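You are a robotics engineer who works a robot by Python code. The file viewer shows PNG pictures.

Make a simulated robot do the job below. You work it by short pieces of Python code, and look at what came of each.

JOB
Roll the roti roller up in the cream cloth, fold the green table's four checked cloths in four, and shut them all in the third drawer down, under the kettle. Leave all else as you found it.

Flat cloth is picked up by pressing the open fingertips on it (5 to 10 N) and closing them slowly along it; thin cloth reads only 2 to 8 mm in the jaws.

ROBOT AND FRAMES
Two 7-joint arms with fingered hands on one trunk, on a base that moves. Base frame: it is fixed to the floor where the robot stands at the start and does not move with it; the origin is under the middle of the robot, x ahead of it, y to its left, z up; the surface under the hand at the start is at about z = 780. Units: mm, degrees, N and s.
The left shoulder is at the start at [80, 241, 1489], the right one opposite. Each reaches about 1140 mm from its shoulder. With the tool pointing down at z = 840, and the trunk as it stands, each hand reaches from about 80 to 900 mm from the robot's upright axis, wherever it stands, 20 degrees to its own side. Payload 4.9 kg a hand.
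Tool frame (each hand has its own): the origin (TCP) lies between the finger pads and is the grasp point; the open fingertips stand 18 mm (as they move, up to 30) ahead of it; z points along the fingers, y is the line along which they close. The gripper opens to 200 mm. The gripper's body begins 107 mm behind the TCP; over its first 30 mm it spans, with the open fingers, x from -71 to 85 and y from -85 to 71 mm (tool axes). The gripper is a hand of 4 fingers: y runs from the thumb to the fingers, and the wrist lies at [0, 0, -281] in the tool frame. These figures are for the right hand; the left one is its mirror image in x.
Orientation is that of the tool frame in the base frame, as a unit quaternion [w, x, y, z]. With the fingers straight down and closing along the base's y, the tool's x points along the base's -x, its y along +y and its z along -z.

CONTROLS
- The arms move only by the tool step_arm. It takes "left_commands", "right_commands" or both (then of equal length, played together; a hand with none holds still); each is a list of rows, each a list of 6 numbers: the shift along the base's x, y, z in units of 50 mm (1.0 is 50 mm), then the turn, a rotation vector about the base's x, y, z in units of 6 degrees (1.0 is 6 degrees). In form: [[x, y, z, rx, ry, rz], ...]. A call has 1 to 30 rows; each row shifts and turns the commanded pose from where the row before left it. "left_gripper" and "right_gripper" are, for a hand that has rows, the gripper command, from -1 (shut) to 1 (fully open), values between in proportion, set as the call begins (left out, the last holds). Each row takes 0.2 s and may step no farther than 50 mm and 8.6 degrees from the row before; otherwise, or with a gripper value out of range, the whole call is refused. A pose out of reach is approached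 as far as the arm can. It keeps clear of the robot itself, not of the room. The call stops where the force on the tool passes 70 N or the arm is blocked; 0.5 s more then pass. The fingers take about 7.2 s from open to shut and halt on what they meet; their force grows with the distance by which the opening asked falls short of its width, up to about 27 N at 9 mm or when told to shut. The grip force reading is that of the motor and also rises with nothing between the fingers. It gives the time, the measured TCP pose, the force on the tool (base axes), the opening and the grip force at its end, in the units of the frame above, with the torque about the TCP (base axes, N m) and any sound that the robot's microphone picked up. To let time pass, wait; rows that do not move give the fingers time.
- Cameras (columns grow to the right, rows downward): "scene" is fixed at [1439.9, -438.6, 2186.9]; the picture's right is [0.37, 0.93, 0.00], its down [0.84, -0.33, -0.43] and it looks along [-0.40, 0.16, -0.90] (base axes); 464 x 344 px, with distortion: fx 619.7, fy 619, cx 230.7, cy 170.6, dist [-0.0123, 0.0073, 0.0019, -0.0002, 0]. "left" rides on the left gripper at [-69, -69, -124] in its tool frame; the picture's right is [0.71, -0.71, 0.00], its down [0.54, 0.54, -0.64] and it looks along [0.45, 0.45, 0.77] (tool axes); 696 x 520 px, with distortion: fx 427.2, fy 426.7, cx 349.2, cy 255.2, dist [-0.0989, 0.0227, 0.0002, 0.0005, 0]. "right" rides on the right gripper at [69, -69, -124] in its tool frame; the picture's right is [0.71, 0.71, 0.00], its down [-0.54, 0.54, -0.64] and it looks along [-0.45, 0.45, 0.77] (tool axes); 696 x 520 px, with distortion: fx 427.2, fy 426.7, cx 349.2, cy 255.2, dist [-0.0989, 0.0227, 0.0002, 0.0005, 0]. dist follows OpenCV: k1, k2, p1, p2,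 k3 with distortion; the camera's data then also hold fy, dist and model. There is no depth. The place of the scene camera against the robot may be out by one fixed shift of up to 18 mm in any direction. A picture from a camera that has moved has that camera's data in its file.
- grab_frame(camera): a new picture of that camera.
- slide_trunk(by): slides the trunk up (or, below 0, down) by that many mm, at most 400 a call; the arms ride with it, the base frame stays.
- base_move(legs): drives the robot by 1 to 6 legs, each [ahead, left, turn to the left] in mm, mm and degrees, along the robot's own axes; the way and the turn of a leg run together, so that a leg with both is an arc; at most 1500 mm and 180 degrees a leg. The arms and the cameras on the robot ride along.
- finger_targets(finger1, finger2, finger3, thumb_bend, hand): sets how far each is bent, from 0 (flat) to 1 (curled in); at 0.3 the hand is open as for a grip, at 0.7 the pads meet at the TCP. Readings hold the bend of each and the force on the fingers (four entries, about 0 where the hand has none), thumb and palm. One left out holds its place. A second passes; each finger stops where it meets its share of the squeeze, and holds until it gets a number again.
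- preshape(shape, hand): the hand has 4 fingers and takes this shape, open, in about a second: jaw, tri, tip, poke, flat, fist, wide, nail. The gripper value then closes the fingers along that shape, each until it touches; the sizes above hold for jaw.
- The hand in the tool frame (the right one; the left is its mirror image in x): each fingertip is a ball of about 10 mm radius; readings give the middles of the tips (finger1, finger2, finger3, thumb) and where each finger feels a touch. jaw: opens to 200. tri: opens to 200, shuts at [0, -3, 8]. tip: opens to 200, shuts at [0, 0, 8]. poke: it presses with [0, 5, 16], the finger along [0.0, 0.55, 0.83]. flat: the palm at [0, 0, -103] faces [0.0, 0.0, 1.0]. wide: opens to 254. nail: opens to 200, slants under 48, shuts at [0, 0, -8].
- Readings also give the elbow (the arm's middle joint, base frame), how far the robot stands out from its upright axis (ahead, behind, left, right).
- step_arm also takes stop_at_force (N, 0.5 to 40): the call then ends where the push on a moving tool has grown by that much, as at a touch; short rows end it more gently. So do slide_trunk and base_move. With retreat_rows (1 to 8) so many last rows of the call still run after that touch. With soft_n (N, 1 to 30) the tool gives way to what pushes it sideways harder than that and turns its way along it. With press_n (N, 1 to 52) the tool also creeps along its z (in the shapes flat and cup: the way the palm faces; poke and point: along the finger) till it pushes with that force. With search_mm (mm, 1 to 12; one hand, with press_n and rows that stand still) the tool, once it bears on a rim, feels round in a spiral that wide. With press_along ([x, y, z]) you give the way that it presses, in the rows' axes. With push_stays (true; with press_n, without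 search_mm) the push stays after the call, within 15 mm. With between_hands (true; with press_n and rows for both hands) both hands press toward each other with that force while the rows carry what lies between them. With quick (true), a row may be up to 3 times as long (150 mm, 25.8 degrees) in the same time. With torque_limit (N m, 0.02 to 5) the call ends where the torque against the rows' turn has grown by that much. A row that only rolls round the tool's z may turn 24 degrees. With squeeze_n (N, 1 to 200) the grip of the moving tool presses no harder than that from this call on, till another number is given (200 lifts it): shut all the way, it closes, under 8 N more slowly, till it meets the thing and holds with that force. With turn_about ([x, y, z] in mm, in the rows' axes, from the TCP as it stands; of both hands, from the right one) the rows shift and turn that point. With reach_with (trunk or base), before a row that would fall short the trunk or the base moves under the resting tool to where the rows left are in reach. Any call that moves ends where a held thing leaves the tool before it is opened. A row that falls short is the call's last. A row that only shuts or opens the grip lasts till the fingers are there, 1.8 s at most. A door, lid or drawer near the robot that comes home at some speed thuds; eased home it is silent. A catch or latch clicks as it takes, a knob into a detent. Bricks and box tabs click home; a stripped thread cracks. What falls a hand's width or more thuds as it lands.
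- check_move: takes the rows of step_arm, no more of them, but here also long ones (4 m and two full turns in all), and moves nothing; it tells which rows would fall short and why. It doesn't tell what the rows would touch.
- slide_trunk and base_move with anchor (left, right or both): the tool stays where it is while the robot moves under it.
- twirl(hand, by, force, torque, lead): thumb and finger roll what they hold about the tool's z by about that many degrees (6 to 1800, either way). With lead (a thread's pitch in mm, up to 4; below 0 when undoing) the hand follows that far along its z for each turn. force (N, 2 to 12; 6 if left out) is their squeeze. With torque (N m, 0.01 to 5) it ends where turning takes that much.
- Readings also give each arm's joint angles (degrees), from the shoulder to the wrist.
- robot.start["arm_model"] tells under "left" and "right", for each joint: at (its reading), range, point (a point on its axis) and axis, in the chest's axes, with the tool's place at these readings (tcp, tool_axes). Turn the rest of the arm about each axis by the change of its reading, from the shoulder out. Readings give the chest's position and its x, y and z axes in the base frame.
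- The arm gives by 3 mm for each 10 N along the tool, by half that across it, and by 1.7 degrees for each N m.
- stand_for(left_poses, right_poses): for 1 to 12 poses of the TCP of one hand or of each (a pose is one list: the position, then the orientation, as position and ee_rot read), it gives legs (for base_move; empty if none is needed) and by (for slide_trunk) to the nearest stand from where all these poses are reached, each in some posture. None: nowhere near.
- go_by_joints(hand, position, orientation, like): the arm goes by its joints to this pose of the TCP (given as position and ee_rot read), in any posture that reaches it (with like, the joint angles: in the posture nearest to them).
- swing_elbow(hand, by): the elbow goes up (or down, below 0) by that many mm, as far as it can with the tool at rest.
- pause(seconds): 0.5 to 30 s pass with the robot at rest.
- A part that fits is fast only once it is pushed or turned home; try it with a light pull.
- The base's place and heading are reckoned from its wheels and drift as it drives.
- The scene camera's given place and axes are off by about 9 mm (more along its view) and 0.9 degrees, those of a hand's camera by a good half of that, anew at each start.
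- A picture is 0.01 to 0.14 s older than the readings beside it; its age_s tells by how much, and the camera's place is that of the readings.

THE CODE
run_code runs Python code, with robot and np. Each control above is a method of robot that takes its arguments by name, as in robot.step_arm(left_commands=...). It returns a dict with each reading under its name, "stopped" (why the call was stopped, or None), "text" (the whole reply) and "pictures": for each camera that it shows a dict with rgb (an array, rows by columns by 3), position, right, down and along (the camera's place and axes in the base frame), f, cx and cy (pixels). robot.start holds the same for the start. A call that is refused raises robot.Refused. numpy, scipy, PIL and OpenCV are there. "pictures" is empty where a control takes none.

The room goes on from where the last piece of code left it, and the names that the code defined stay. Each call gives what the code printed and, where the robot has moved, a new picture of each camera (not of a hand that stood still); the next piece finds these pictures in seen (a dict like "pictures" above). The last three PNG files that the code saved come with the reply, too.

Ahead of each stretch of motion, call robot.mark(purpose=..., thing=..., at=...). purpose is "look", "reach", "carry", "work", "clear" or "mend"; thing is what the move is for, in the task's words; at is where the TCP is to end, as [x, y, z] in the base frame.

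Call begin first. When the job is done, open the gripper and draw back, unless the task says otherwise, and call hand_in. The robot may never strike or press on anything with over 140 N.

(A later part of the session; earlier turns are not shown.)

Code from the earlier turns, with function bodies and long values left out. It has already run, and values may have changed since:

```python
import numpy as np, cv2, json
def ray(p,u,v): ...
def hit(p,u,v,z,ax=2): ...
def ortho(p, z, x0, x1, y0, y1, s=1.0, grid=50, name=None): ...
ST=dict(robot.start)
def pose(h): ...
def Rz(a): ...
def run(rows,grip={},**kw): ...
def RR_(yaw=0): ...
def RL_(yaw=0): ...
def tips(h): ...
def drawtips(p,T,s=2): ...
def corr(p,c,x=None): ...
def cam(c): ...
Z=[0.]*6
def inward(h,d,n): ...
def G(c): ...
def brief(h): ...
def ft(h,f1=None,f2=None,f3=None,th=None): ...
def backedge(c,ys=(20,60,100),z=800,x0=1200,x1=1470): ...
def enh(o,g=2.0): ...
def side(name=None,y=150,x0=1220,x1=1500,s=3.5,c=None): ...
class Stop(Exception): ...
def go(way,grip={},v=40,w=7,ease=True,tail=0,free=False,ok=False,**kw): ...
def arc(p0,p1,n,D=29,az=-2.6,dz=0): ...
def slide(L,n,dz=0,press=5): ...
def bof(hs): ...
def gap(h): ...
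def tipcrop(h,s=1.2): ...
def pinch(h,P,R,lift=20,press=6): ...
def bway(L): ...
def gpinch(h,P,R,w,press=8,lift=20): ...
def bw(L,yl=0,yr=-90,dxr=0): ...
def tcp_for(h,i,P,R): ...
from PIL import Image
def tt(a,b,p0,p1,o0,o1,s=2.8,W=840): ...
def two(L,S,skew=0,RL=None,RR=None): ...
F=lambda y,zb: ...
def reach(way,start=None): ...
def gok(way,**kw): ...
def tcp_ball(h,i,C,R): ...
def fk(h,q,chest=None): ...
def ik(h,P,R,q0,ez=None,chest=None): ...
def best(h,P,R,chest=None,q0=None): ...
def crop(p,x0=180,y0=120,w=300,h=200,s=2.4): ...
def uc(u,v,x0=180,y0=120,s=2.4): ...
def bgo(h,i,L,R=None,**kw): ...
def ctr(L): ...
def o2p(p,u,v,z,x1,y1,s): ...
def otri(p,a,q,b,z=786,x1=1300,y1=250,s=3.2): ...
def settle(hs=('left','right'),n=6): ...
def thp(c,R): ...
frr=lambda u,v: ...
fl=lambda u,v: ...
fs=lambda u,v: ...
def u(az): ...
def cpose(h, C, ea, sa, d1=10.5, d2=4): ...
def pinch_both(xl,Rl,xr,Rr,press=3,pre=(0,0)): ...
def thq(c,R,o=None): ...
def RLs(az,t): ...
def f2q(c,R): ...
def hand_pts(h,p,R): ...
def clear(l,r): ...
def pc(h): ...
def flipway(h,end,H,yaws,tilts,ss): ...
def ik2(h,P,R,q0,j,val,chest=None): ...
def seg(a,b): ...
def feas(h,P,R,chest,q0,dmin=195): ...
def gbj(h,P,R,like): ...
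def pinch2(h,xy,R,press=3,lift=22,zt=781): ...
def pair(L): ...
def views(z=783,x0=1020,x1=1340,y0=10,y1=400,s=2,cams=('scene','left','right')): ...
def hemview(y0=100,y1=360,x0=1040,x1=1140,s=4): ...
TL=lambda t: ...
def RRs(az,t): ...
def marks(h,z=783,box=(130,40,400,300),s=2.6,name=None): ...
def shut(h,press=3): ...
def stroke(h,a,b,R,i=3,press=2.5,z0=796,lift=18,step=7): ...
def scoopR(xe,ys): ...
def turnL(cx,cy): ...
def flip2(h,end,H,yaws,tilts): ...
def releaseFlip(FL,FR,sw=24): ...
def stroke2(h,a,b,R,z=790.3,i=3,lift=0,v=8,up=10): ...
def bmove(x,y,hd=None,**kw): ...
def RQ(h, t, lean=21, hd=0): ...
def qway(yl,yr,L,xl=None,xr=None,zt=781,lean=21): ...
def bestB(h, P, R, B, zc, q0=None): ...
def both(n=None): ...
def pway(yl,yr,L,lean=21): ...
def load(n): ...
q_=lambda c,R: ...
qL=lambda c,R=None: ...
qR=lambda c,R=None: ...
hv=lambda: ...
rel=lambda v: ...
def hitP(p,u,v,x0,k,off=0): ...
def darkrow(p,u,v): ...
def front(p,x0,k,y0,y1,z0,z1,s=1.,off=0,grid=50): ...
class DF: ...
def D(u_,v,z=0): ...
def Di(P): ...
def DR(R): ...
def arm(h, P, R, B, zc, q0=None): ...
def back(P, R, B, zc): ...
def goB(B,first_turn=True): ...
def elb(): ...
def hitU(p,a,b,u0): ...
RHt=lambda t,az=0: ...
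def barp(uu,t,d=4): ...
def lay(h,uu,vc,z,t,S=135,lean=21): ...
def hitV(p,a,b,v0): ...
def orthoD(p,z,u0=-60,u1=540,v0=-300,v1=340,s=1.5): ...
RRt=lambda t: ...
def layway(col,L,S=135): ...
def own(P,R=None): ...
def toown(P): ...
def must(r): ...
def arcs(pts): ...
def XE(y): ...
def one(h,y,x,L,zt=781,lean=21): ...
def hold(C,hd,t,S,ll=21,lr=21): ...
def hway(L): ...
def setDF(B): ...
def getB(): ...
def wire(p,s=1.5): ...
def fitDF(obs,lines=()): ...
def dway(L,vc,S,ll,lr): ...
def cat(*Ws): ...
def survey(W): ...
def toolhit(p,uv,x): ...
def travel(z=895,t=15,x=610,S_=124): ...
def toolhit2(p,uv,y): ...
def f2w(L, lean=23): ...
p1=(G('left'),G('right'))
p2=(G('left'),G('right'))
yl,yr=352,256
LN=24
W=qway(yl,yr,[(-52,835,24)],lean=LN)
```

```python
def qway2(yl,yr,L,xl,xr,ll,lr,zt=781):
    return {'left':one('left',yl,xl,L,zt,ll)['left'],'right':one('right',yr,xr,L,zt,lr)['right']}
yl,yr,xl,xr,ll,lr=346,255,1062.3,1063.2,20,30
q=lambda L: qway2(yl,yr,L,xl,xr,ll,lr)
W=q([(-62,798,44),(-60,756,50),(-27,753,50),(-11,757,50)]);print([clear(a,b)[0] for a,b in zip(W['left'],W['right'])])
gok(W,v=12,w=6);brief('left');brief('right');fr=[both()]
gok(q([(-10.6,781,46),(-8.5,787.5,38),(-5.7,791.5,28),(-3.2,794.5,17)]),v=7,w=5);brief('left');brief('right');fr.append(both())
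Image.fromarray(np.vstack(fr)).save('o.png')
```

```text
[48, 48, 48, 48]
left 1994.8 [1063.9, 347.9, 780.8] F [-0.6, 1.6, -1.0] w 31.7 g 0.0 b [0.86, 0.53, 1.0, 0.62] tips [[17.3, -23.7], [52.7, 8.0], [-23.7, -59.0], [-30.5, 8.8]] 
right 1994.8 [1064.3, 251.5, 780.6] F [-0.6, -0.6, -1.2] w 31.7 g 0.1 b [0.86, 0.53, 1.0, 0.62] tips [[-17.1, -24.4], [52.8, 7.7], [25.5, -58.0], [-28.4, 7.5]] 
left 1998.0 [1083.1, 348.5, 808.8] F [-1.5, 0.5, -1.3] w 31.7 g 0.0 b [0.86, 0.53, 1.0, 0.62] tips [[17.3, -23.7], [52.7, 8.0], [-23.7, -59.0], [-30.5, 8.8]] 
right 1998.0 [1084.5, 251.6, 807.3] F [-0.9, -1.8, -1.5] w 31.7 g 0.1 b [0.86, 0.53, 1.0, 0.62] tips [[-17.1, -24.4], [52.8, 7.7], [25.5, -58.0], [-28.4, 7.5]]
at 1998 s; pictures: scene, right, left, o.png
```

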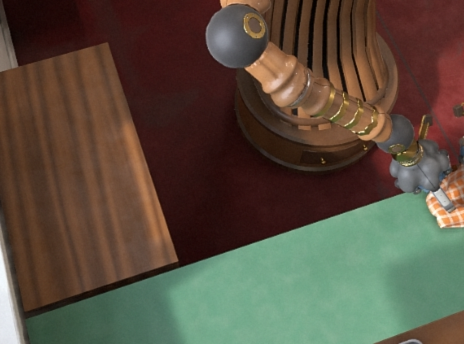

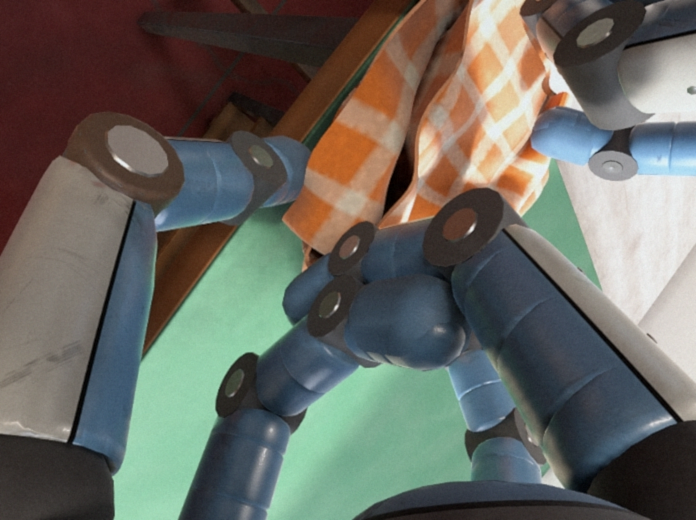

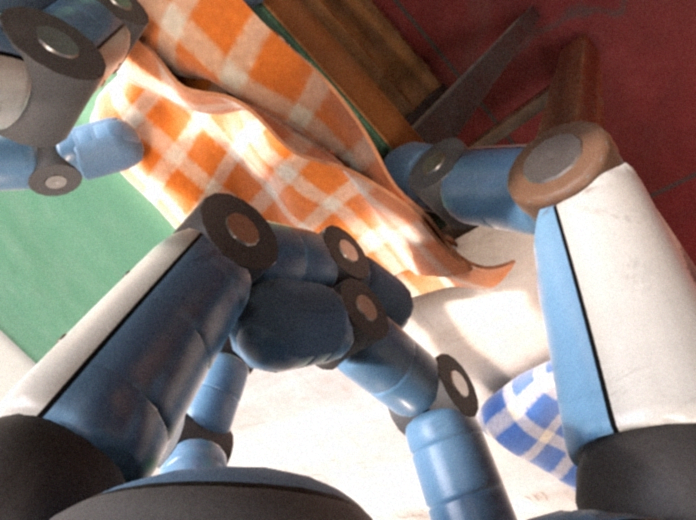

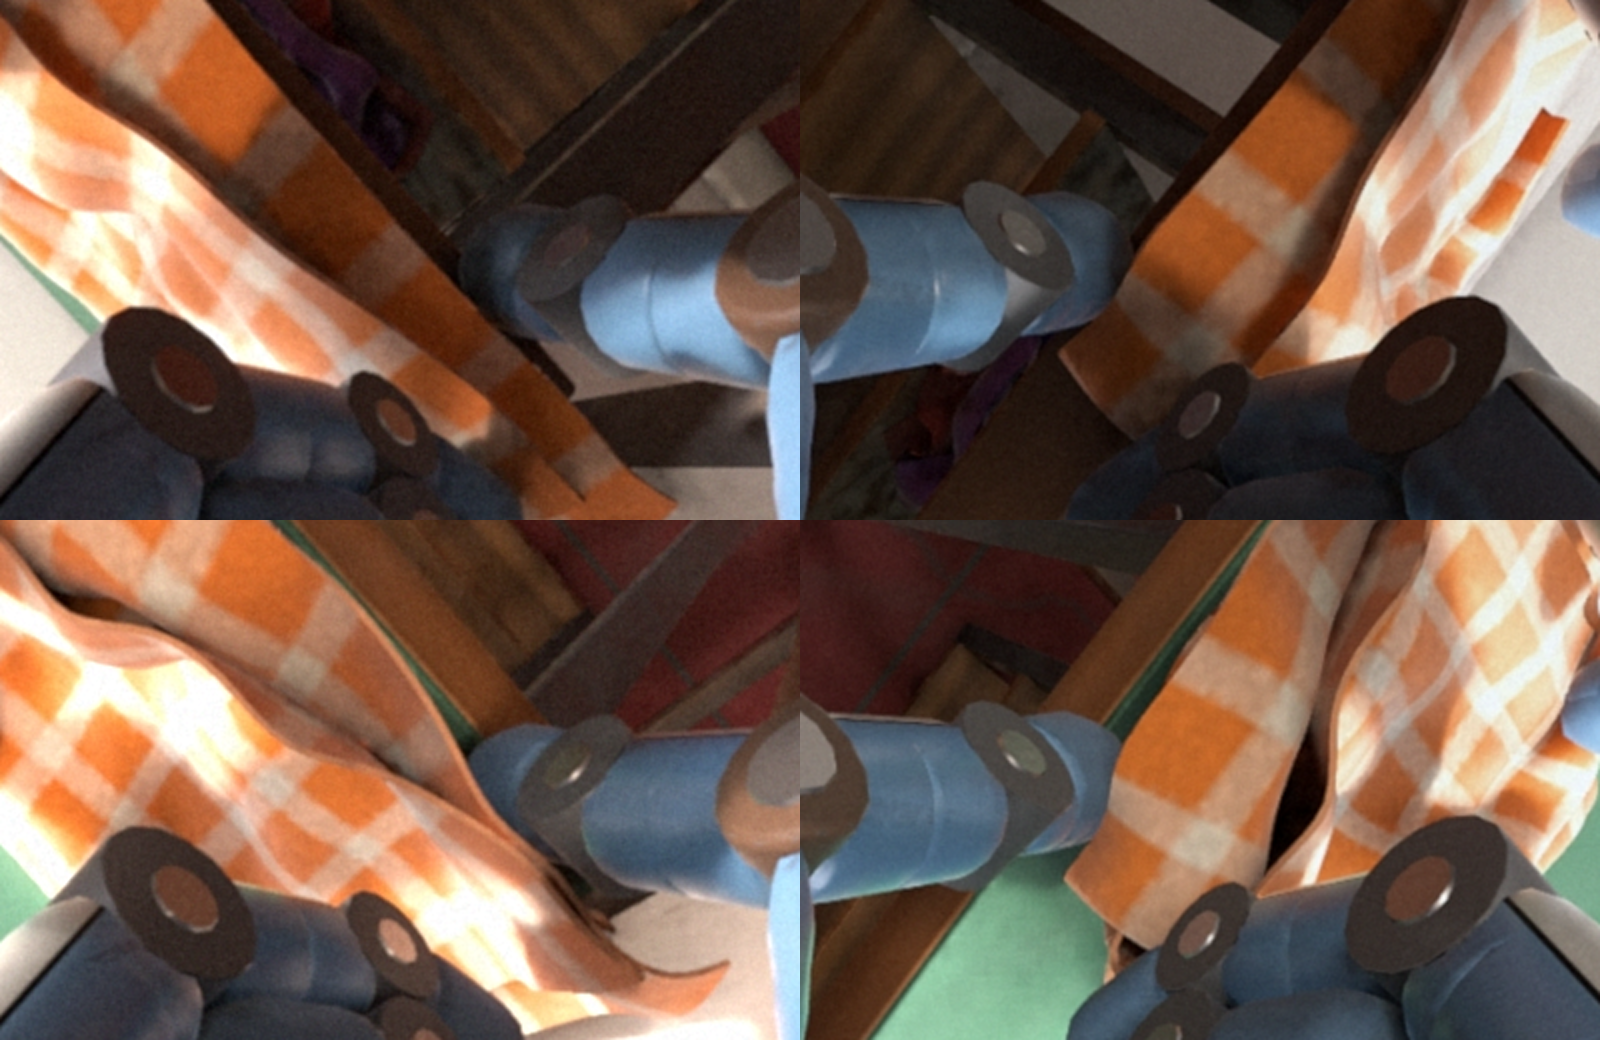

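```python
ft('right',None,.60,None,None);ft('left',None,.60,None,None)
gok(q([(-4,794,6)]),v=6,w=5);brief('left');brief('right')
ft('right',None,.68,None,.64);ft('left',None,.68,None,.64);f0=both()
ft('right',None,.70,None,.70);ft('left',None,.70,None,.70)
ft('right',None,.77,None,.75);ft('left',None,.77,None,.75);print(gap('left'),gap('right'),pc('left').round(),pc('right').round())
Image.fromarray(np.vstack([f0,both()])).save('o.png')
```

```text
right 1999.3 [1084.4, 251.6, 807.3] F [-0.9, -1.8, -1.5] w 27.0 g 0.0 b [0.86, 0.6, 1.0, 0.63] tips [[-17.1, -24.4], [34.6, 8.2], [25.5, -58.0], [-25.0, 4.9]] 
left 2000.6 [1083.1, 348.4, 808.9] F [-1.4, 0.5, -1.1] w 27.0 g 0.1 b [0.86, 0.6, 1.0, 0.63] tips [[17.3, -23.7], [35.2, 8.1], [-23.7, -59.0], [-26.3, 4.9]] 
left 2002.5 [1084.2, 348.6, 802.8] F [-2.1, 0.1, -1.6] w 27.0 g 0.2 b [0.86, 0.6, 1.0, 0.63] tips [[17.3, -23.7], [35.2, 8.1], [-23.7, -59.0], [-24.3, 4.9]] 
right 2002.5 [1085.9, 252.1, 802.6] F [-1.3, -1.0, -0.6] w 26.6 g 0.1 b [0.86, 0.6, 1.0, 0.63] tips [[-17.1, -24.4], [34.6, 8.2], [25.5, -58.0], [-25.0, 4.9]] 
right 2003.6 [1085.9, 252.0, 802.5] F [-1.3, -1.0, -0.7] w 24.1 g 0.0 b [0.86, 0.67, 1.0, 0.65] tips [[-17.1, -24.4], [18.0, 8.2], [25.5, -58.0], [-20.9, 4.7]] 
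left 2005.1 [1084.2, 348.6, 802.8] F [-2.2, 0.2, -1.5] w 24.1 g 0.1 b [0.86, 0.67, 1.0, 0.65] tips [[17.3, -23.7], [15.9, 8.9], [-23.7, -59.0], [-20.5, 4.2]] 
right 2006.0 [1085.8, 252.1, 802.8] F [-1.6, -0.9, 0.1] w 21.6 g 0.0 b [0.86, 0.68, 1.0, 0.7] tips [[-17.1, -24.4], [12.3, 9.3], [25.5, -58.0], [-9.6, 7.2]] 
left 2006.9 [1084.2, 348.6, 802.9] F [-2.2, 0.0, -1.3] w 22.0 g 0.0 b [0.86, 0.69, 1.0, 0.7] tips [[17.3, -23.7], [12.3, 9.2], [-23.7, -59.0], [-10.3, 9.0]] 
right 2008.0 [1086.0, 252.1, 802.8] F [-0.8, -0.7, 0.2] w 20.2 g 0.2 b [0.86, 0.69, 1.0, 0.7] tips [[-17.1, -24.4], [12.4, 8.0], [25.5, -58.0], [-8.1, 6.0]] 
left 2009.0 [1084.2, 348.5, 802.8] F [-2.1, -0.1, -1.5] w 20.9 g 0.1 b [0.86, 0.69, 1.0, 0.7] tips [[17.3, -23.7], [12.1, 7.5], [-23.7, -59.0], [-7.7, 6.7]] 
19.822462006521793 20.601213556487394 [1087.  345.  797.] [1089.  256.  797.]
at 2009 s; pictures: scene, right, left, o.png
```

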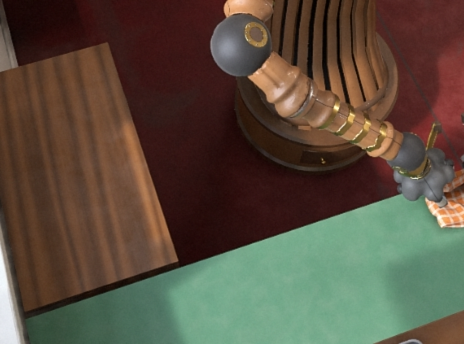

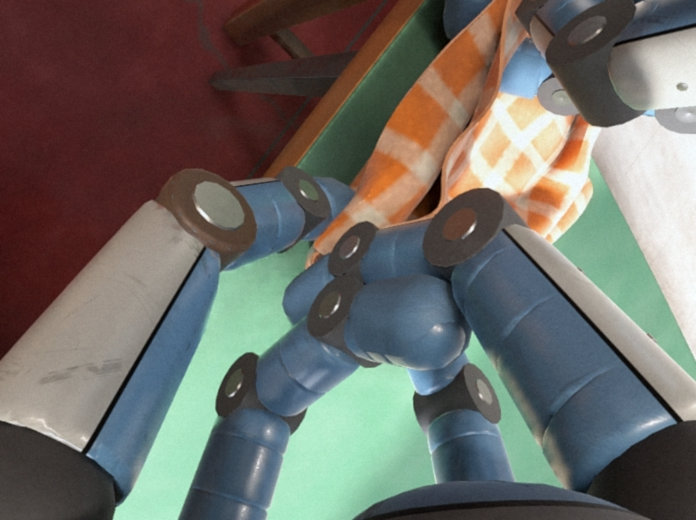

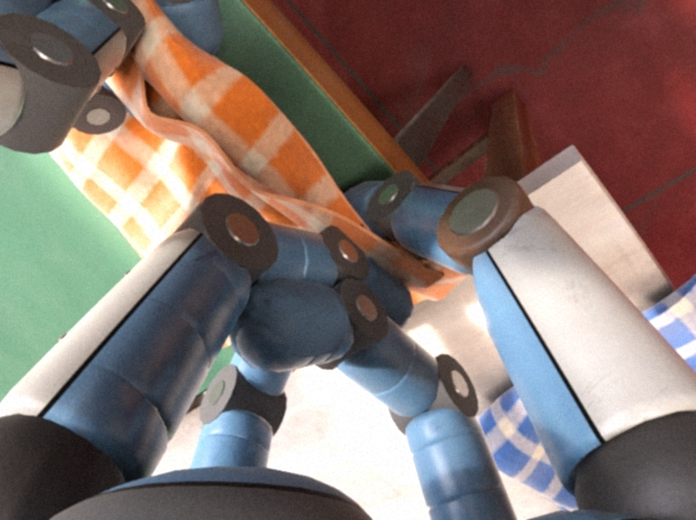

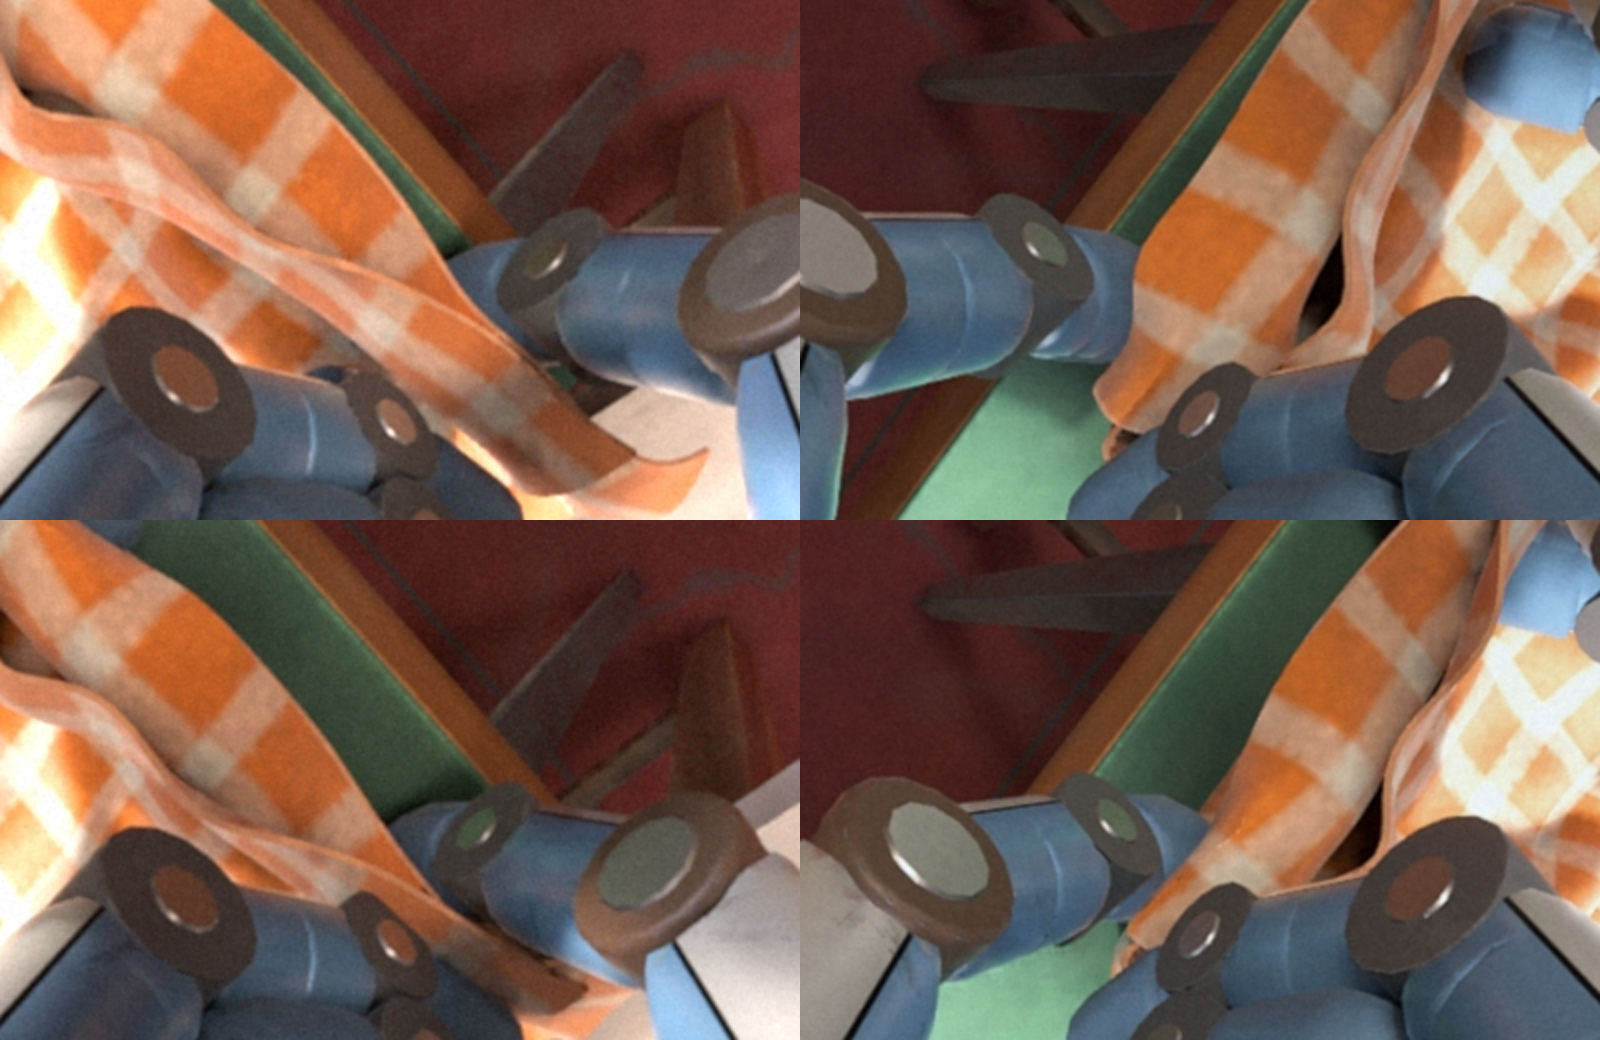

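```python
robot.mark(purpose='carry',thing='orange checked cloth',at=[float(v) for v in D(338,-57,540)])
c=(pc('left')+pc('right'))/2;S=93
gok(hway([(c+[1,0,14],0,10,91,ll,lr),(c+[6,0,34],0,14,S,ll,lr),(c+[12,0,55],0,14,S,ll,lr)]),v=11,w=5)
brief('left');brief('right');print(gap('left'),gap('right'),np.linalg.norm(pc('left')-pc('right')))
Image.fromarray(both()).save('o.png')
```

```text
left 2010.9 [1095.6, 349.8, 857.6] F [-1.8, -1.7, -1.0] w 20.5 g 0.0 b [0.86, 0.69, 1.0, 0.71] tips [[17.3, -23.7], [12.1, 7.5], [-23.7, -59.0], [-7.7, 6.7]] 
right 2010.9 [1094.7, 250.4, 857.1] F [-1.6, -1.1, -2.0] w 20.2 g 0.0 b [0.86, 0.69, 1.0, 0.7] tips [[-17.1, -24.4], [12.4, 8.0], [25.5, -58.0], [-7.1, 6.5]] 
19.822462006521793 19.58315602756614 92.60254846000308
at 2011 s; pictures: scene, right, left, o.png
```

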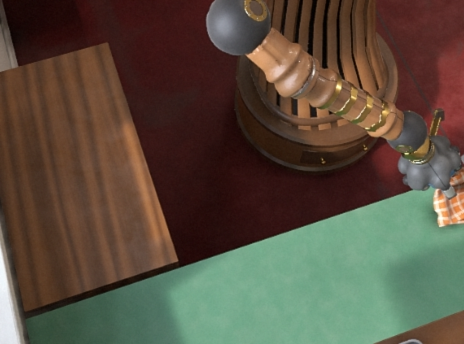

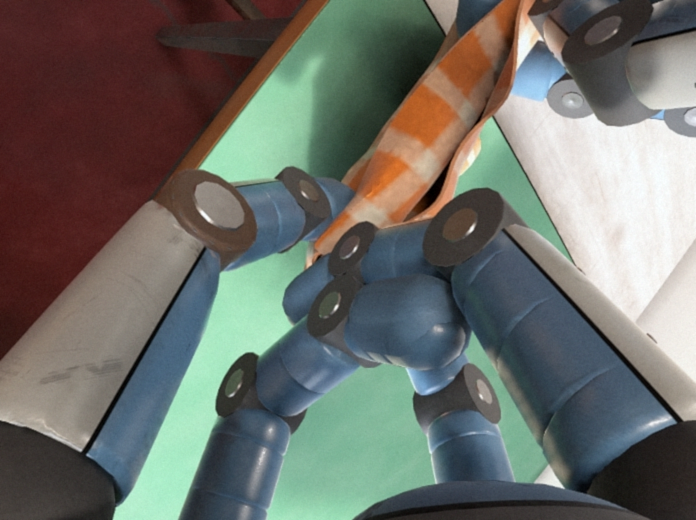

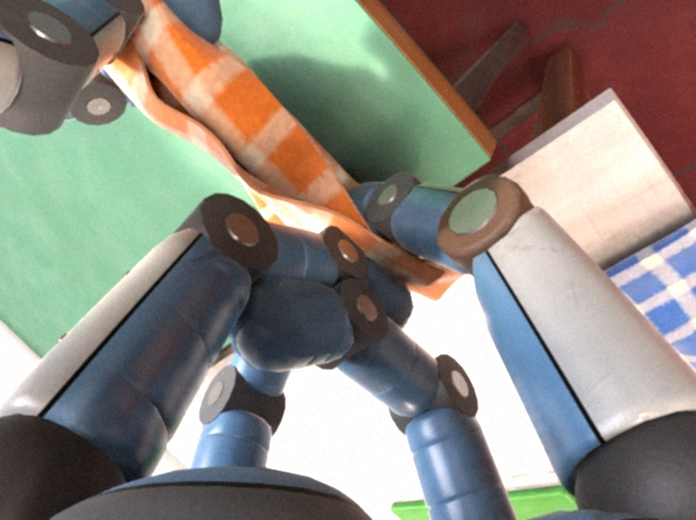

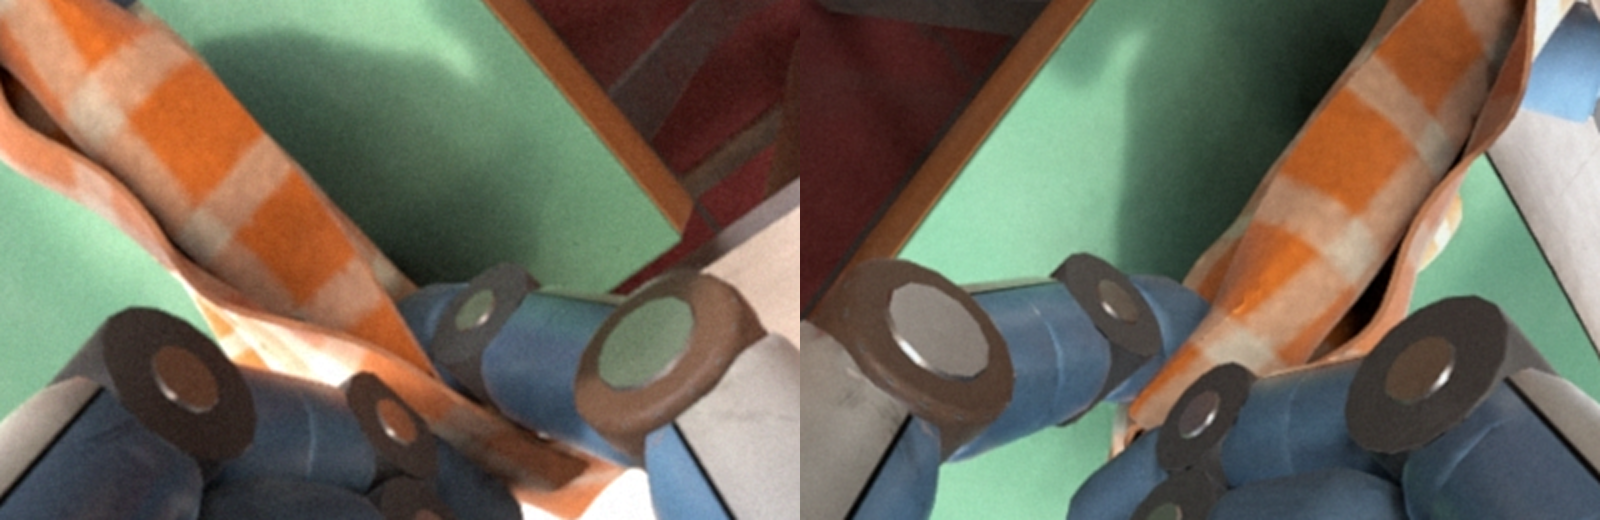

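```python
S=94;H=ST['robot x, y, heading'][2]
gok(hway([((1118,300,900),0,14,S,ll,lr),((1110,305,950),0,16,S,21,28),(own((630,0,965)),H,20,S,22,27)]),v=20,w=5)
brief('left');brief('right');print(gap('left'),gap('right'),np.linalg.norm(pc('left')-pc('right')))
print(toown(ST['left_elbow']).round(),toown(ST['right_elbow']).round(),ST['right_joint angles'])
```

```text
left 2014.1 [1006.2, 367.0, 970.4] F [-0.6, -1.6, -1.7] w 20.5 g 0.1 b [0.86, 0.69, 1.0, 0.71] tips [[17.3, -23.7], [12.1, 7.5], [-23.7, -59.0], [-8.3, 5.8]] 
right 2014.1 [1007.7, 267.0, 969.5] F [-0.4, 0.3, 0.1] w 20.2 g 0.0 b [0.86, 0.69, 1.0, 0.7] tips [[-17.1, -24.4], [12.4, 8.0], [25.5, -58.0], [-7.1, 6.5]] 
20.47461843356305 19.58315602756614 93.97783424545725
[ 388.  530. 1119.] [ 409. -527. 1395.] [46.2, 107.2, -111.7, 126.6, 70.9, -32.6, 86.2]
at 2014 s; pictures: scene, right, left
```

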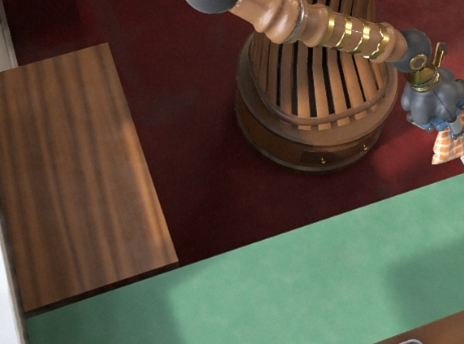

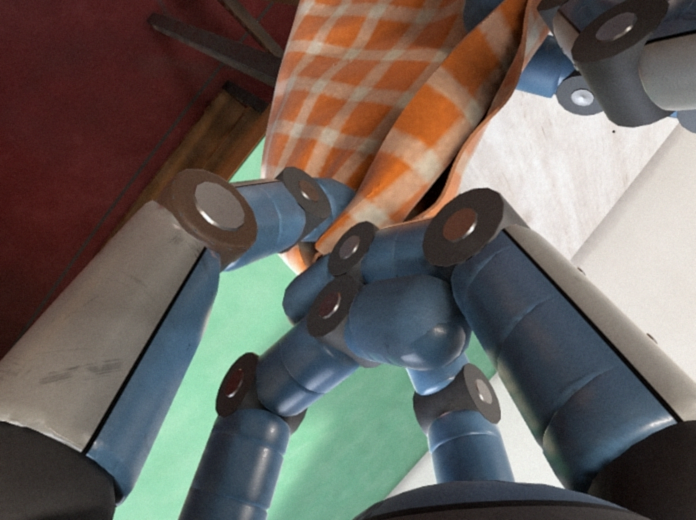

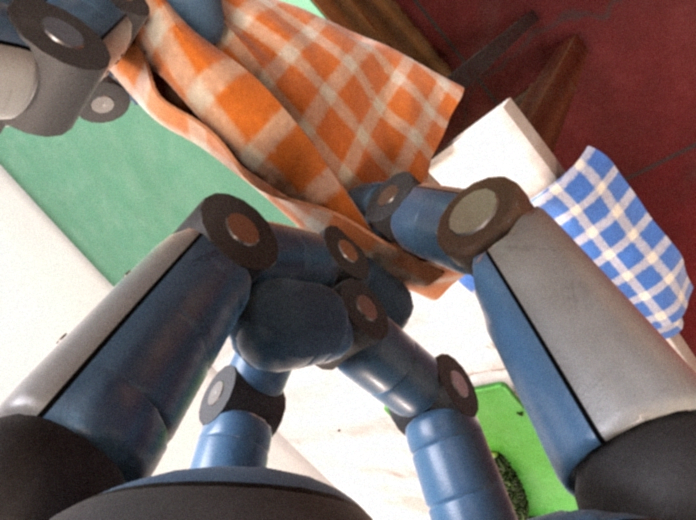

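```python
must(robot.base_move(legs=arcs([(270,260,109),(63,92,109)])));print(ST['robot x, y, heading'],ST['clock'],gap('left'),gap('right'))
X,Y,H=ST['robot x, y, heading'];setDF((X+8+694,Y-5+485,H%360-180+2.4));pl=G('left');pr=G('right')
Image.fromarray(wire(pl)).save('a.png');Image.fromarray(wire(pr)).save('b.png')
```

```text
[45.6, 101.5, -146.7] 2023.7 20.63637565077744 20.328797308252152
at 2024 s; pictures: scene, right, left, a.png, b.png
```

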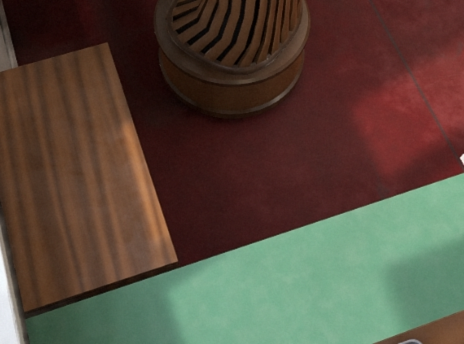

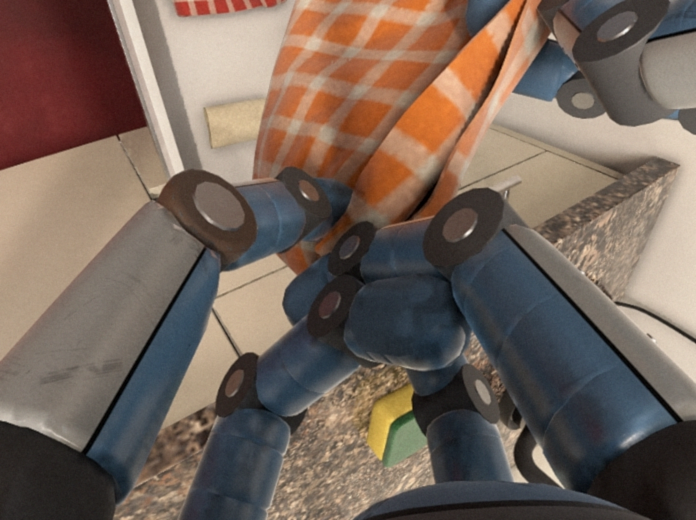

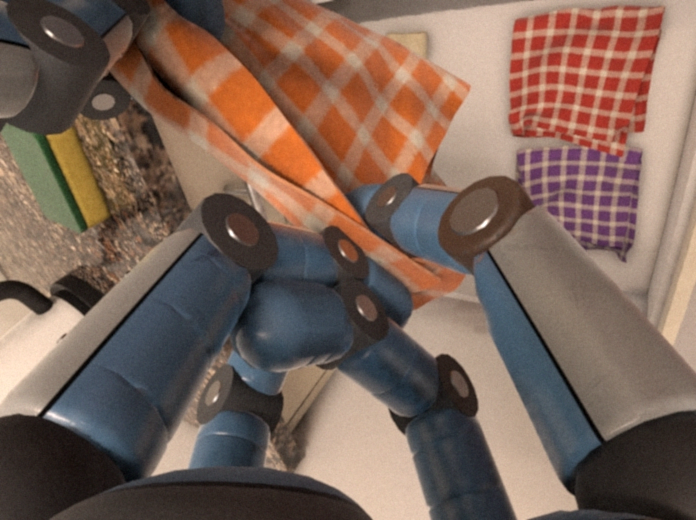

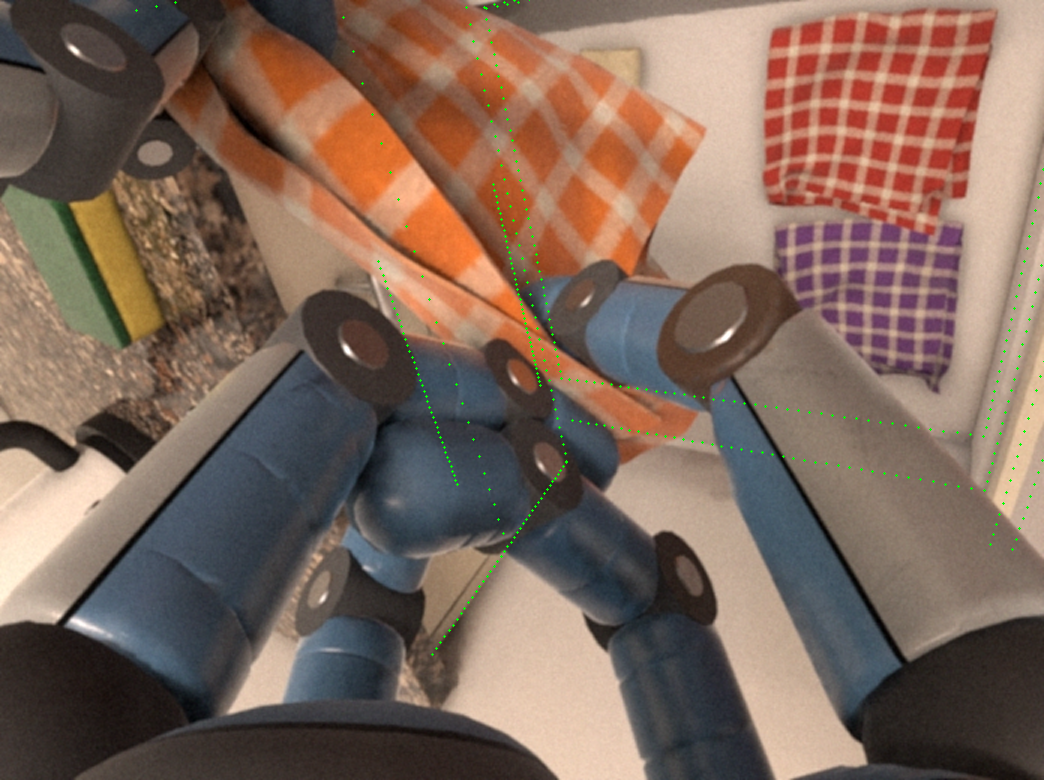

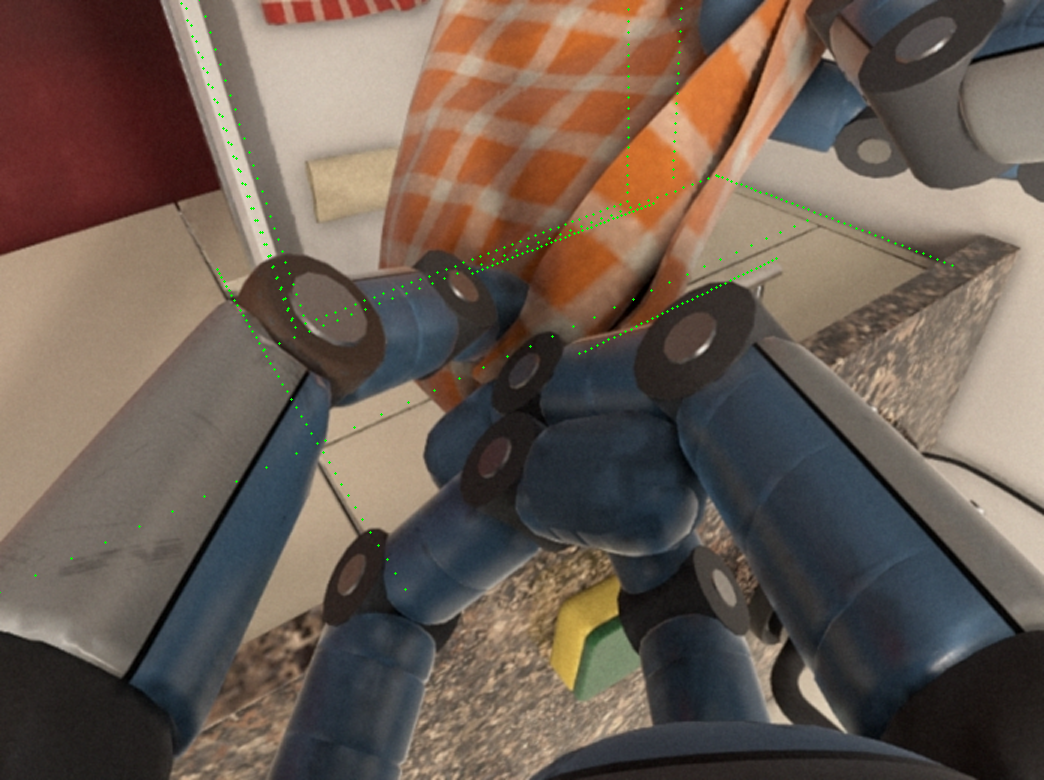

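```python
fitDF([(pr,(779,269),(52,-79,802)),(pr,(820,228),(15,-245,730)),(pl,(374,277),(52,120,803)),(pl,(963,224),(398,20,486)),(pl,(996,11),(397,187,486))],
      [(pr,(177,203),'vgap'),(pr,(364,533),'vgap'),(pr,(184,0),'rt_in'),(pr,(273,255),'rt_in'),(pr,(330,442),'g12'),(pl,(1044,318),'pan_in'),(pl,(994,503),'pan_in')])
Image.fromarray(np.hstack([wire(pl,1.25),wire(pr,1.25)])).save('a.png');elb()
c=pc('left')
for uv in [(470,87)]:
    r_=ray(pl,*uv);o=np.array(pl['position'])
    for t in range(230,310,15):
        X=o+t*r_;print(t,Rz(-H).apply(X-c).round(),round(np.linalg.norm(X-c)))
B=getB();VC=-54
mid=hway([(D(250,70,850),DF.a+180+B[2]/2,23,S,20,28)])
WA=cat(mid,dway([(210,235,28),(170,155,36)],VC,S,18,30))
WB=dway([(172,122,36),(240,108,32),(292,92,26),(324,72,22),(338,55,20)],VC,S,18,30)
survey(cat(WA,WB));print(reach(cat(WA,WB)))
```

```text
(np.float64(747.6), np.float64(588.6), np.float64(36.43)) [ -3.8  -0.7  -2.3  -2.7  -2.3 -12.6   0.6   2.2   0.4  -2.7   0.2   0.6  -8.6  -4.7   0.3   0.5   2.3]
elbows [ 755.  -68. 1118.] [ 112.  772. 1396.] tcp [278.5 180.1 971.2] [219.4 260.9 970.1]
230 [ -32.   -7. -101.] 106
245 [ -26.   -6. -115.] 118
260 [ -21.   -6. -128.] 130
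275 [ -15.   -6. -142.] 143
290 [ -10.   -5. -156.] 157
305 [  -4.   -5. -170.] 170
left [(44, 103, [812, -57, 1076], 0.0), (52, 58, [708, -19, 1044], 0.0), (34, 36, [646, 27, 1018], 0.0), (20, 22, [607, 52, 1019], 0.0), (40, 42, [695, 33, 982], 0.0), (46, 48, [729, 28, 974], 0.0), (46, 48, [739, 27, 971], 0.0), (44, 46, [736, 30, 970], 0.0)]
right [(35, 110, [114, 623, 1224], 0.0), (36, 78, [206, 490, 1110], 0.0), (33, 63, [247, 474, 1063], 0.0), (33, 57, [267, 467, 1045], 0.0), (34, 61, [281, 464, 1034], 0.0), (34, 62, [292, 462, 1024], 0.0), (34, 60, [305, 460, 1013], 0.0), (34, 58, [317, 458, 1005], 0.0)]
clear [48, 48, 48, 48, 48, 48, 48, 48]
True
at 2024 s; pictures: scene, a.png
```

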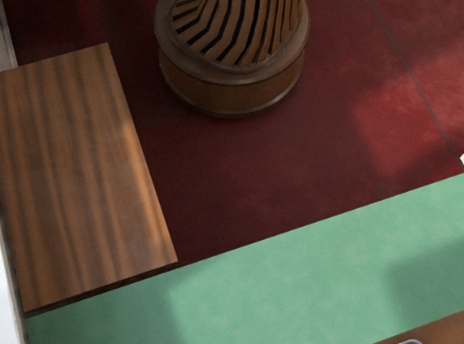

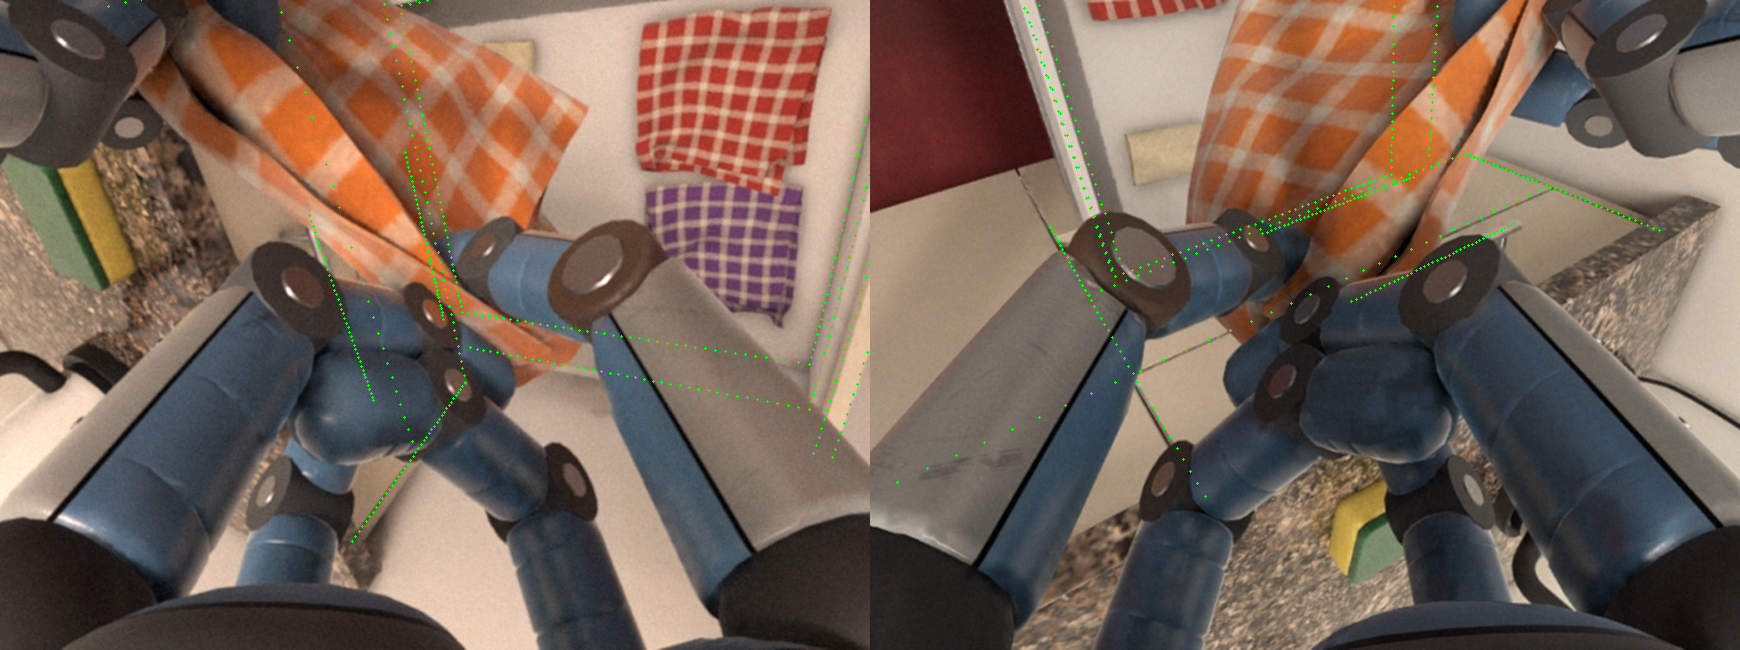

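```python
gok(WA,v=22,w=4);brief('left');brief('right');elb();print(gap('left'),gap('right'),Di(pc('left')).round(),Di(pc('right')).round())
pl=G('left');pr=G('right')
Image.fromarray(np.hstack([wire(pl,1.25),wire(pr,1.25)])).save('a.png')
```

```text
left 2029.8 [-562.9, -558.8, 636.9] F [2.0, 1.0, -2.9] w 19.8 g 0.0 b [0.86, 0.69, 1.0, 0.7] tips [[17.3, -23.7], [12.8, 8.0], [-23.7, -59.0], [-7.6, 5.8]] 
right 2029.8 [-557.5, -459.0, 636.3] F [-0.2, -2.2, 0.8] w 19.8 g 0.0 b [0.86, 0.69, 1.0, 0.7] tips [[-17.1, -24.4], [13.1, 8.6], [25.5, -58.0], [-7.1, 6.5]] 
elbows [ 656.   19. 1022.] [ 244.  477. 1063.] tcp [ 176.1 -104.   636.9] [176.1  -4.  636.3]
20.597087172704782 20.328797308252152 [ 170. -101.  633.] [169.  -7. 632.]
at 2030 s; pictures: scene, right, left, a.png
```

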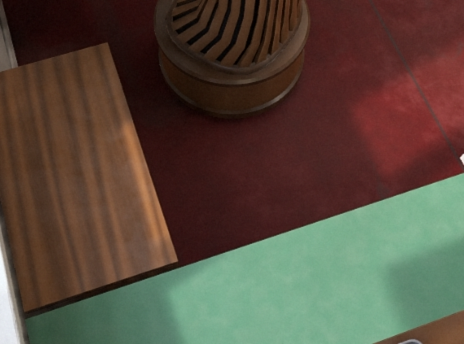

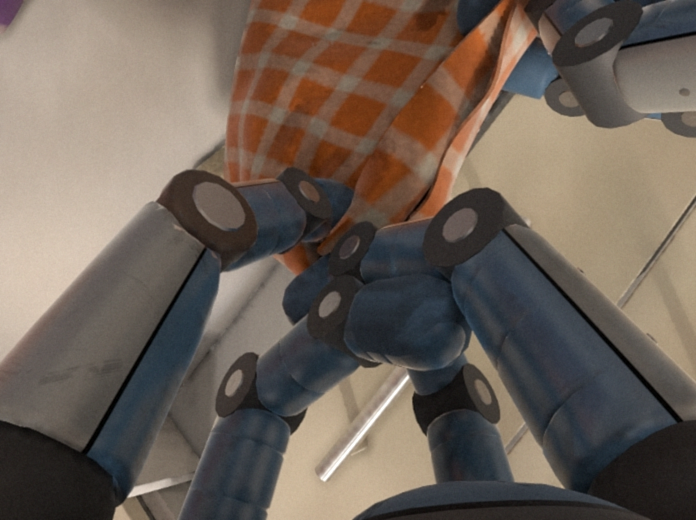

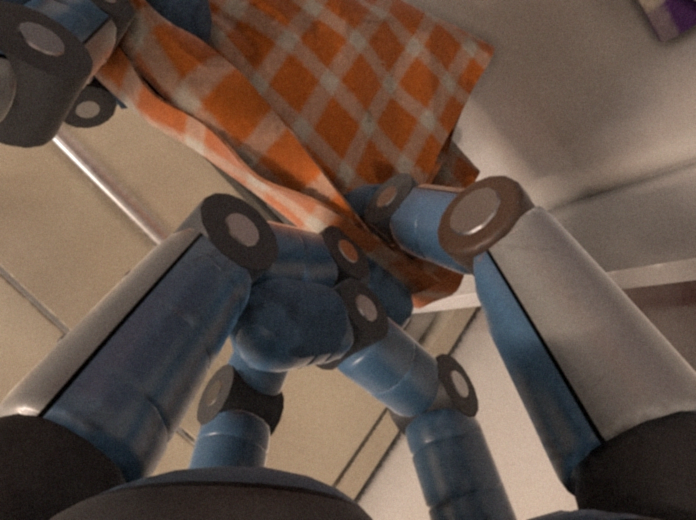

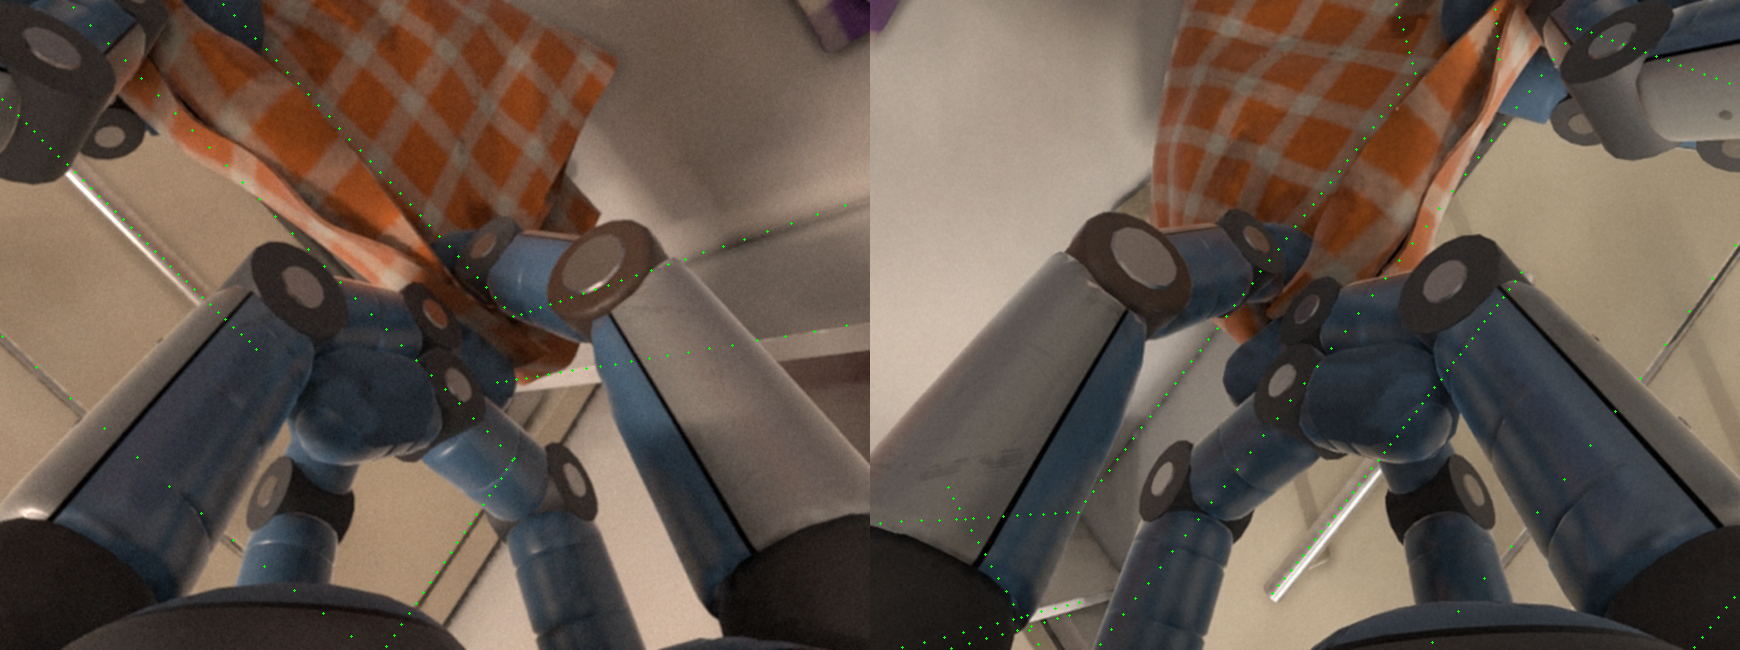

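```python
print([Di(hit(pl,493,48,z)).round() for z in (490,505,520)])
WB=dway([(170,124,36),(235,111,32),(262,104,30)],VC,S,18,30)
gok(WB,v=11,w=4);pl=G('left');pr=G('right');brief('left')
Image.fromarray(np.hstack([pl['rgb'],pr['rgb']])).save('a.png')
```

```text
[array([174., -95., 490.]), array([184., -93., 505.]), array([193., -92., 520.])]
left 2033.5 [-470.0, -563.2, 586.9] F [1.9, 0.5, -2.0] w 19.8 g 0.0 b [0.86, 0.69, 1.0, 0.7] tips [[17.3, -23.7], [12.8, 8.0], [-23.7, -59.0], [-7.6, 5.8]]
at 2034 s; pictures: scene, right, left, a.png
```

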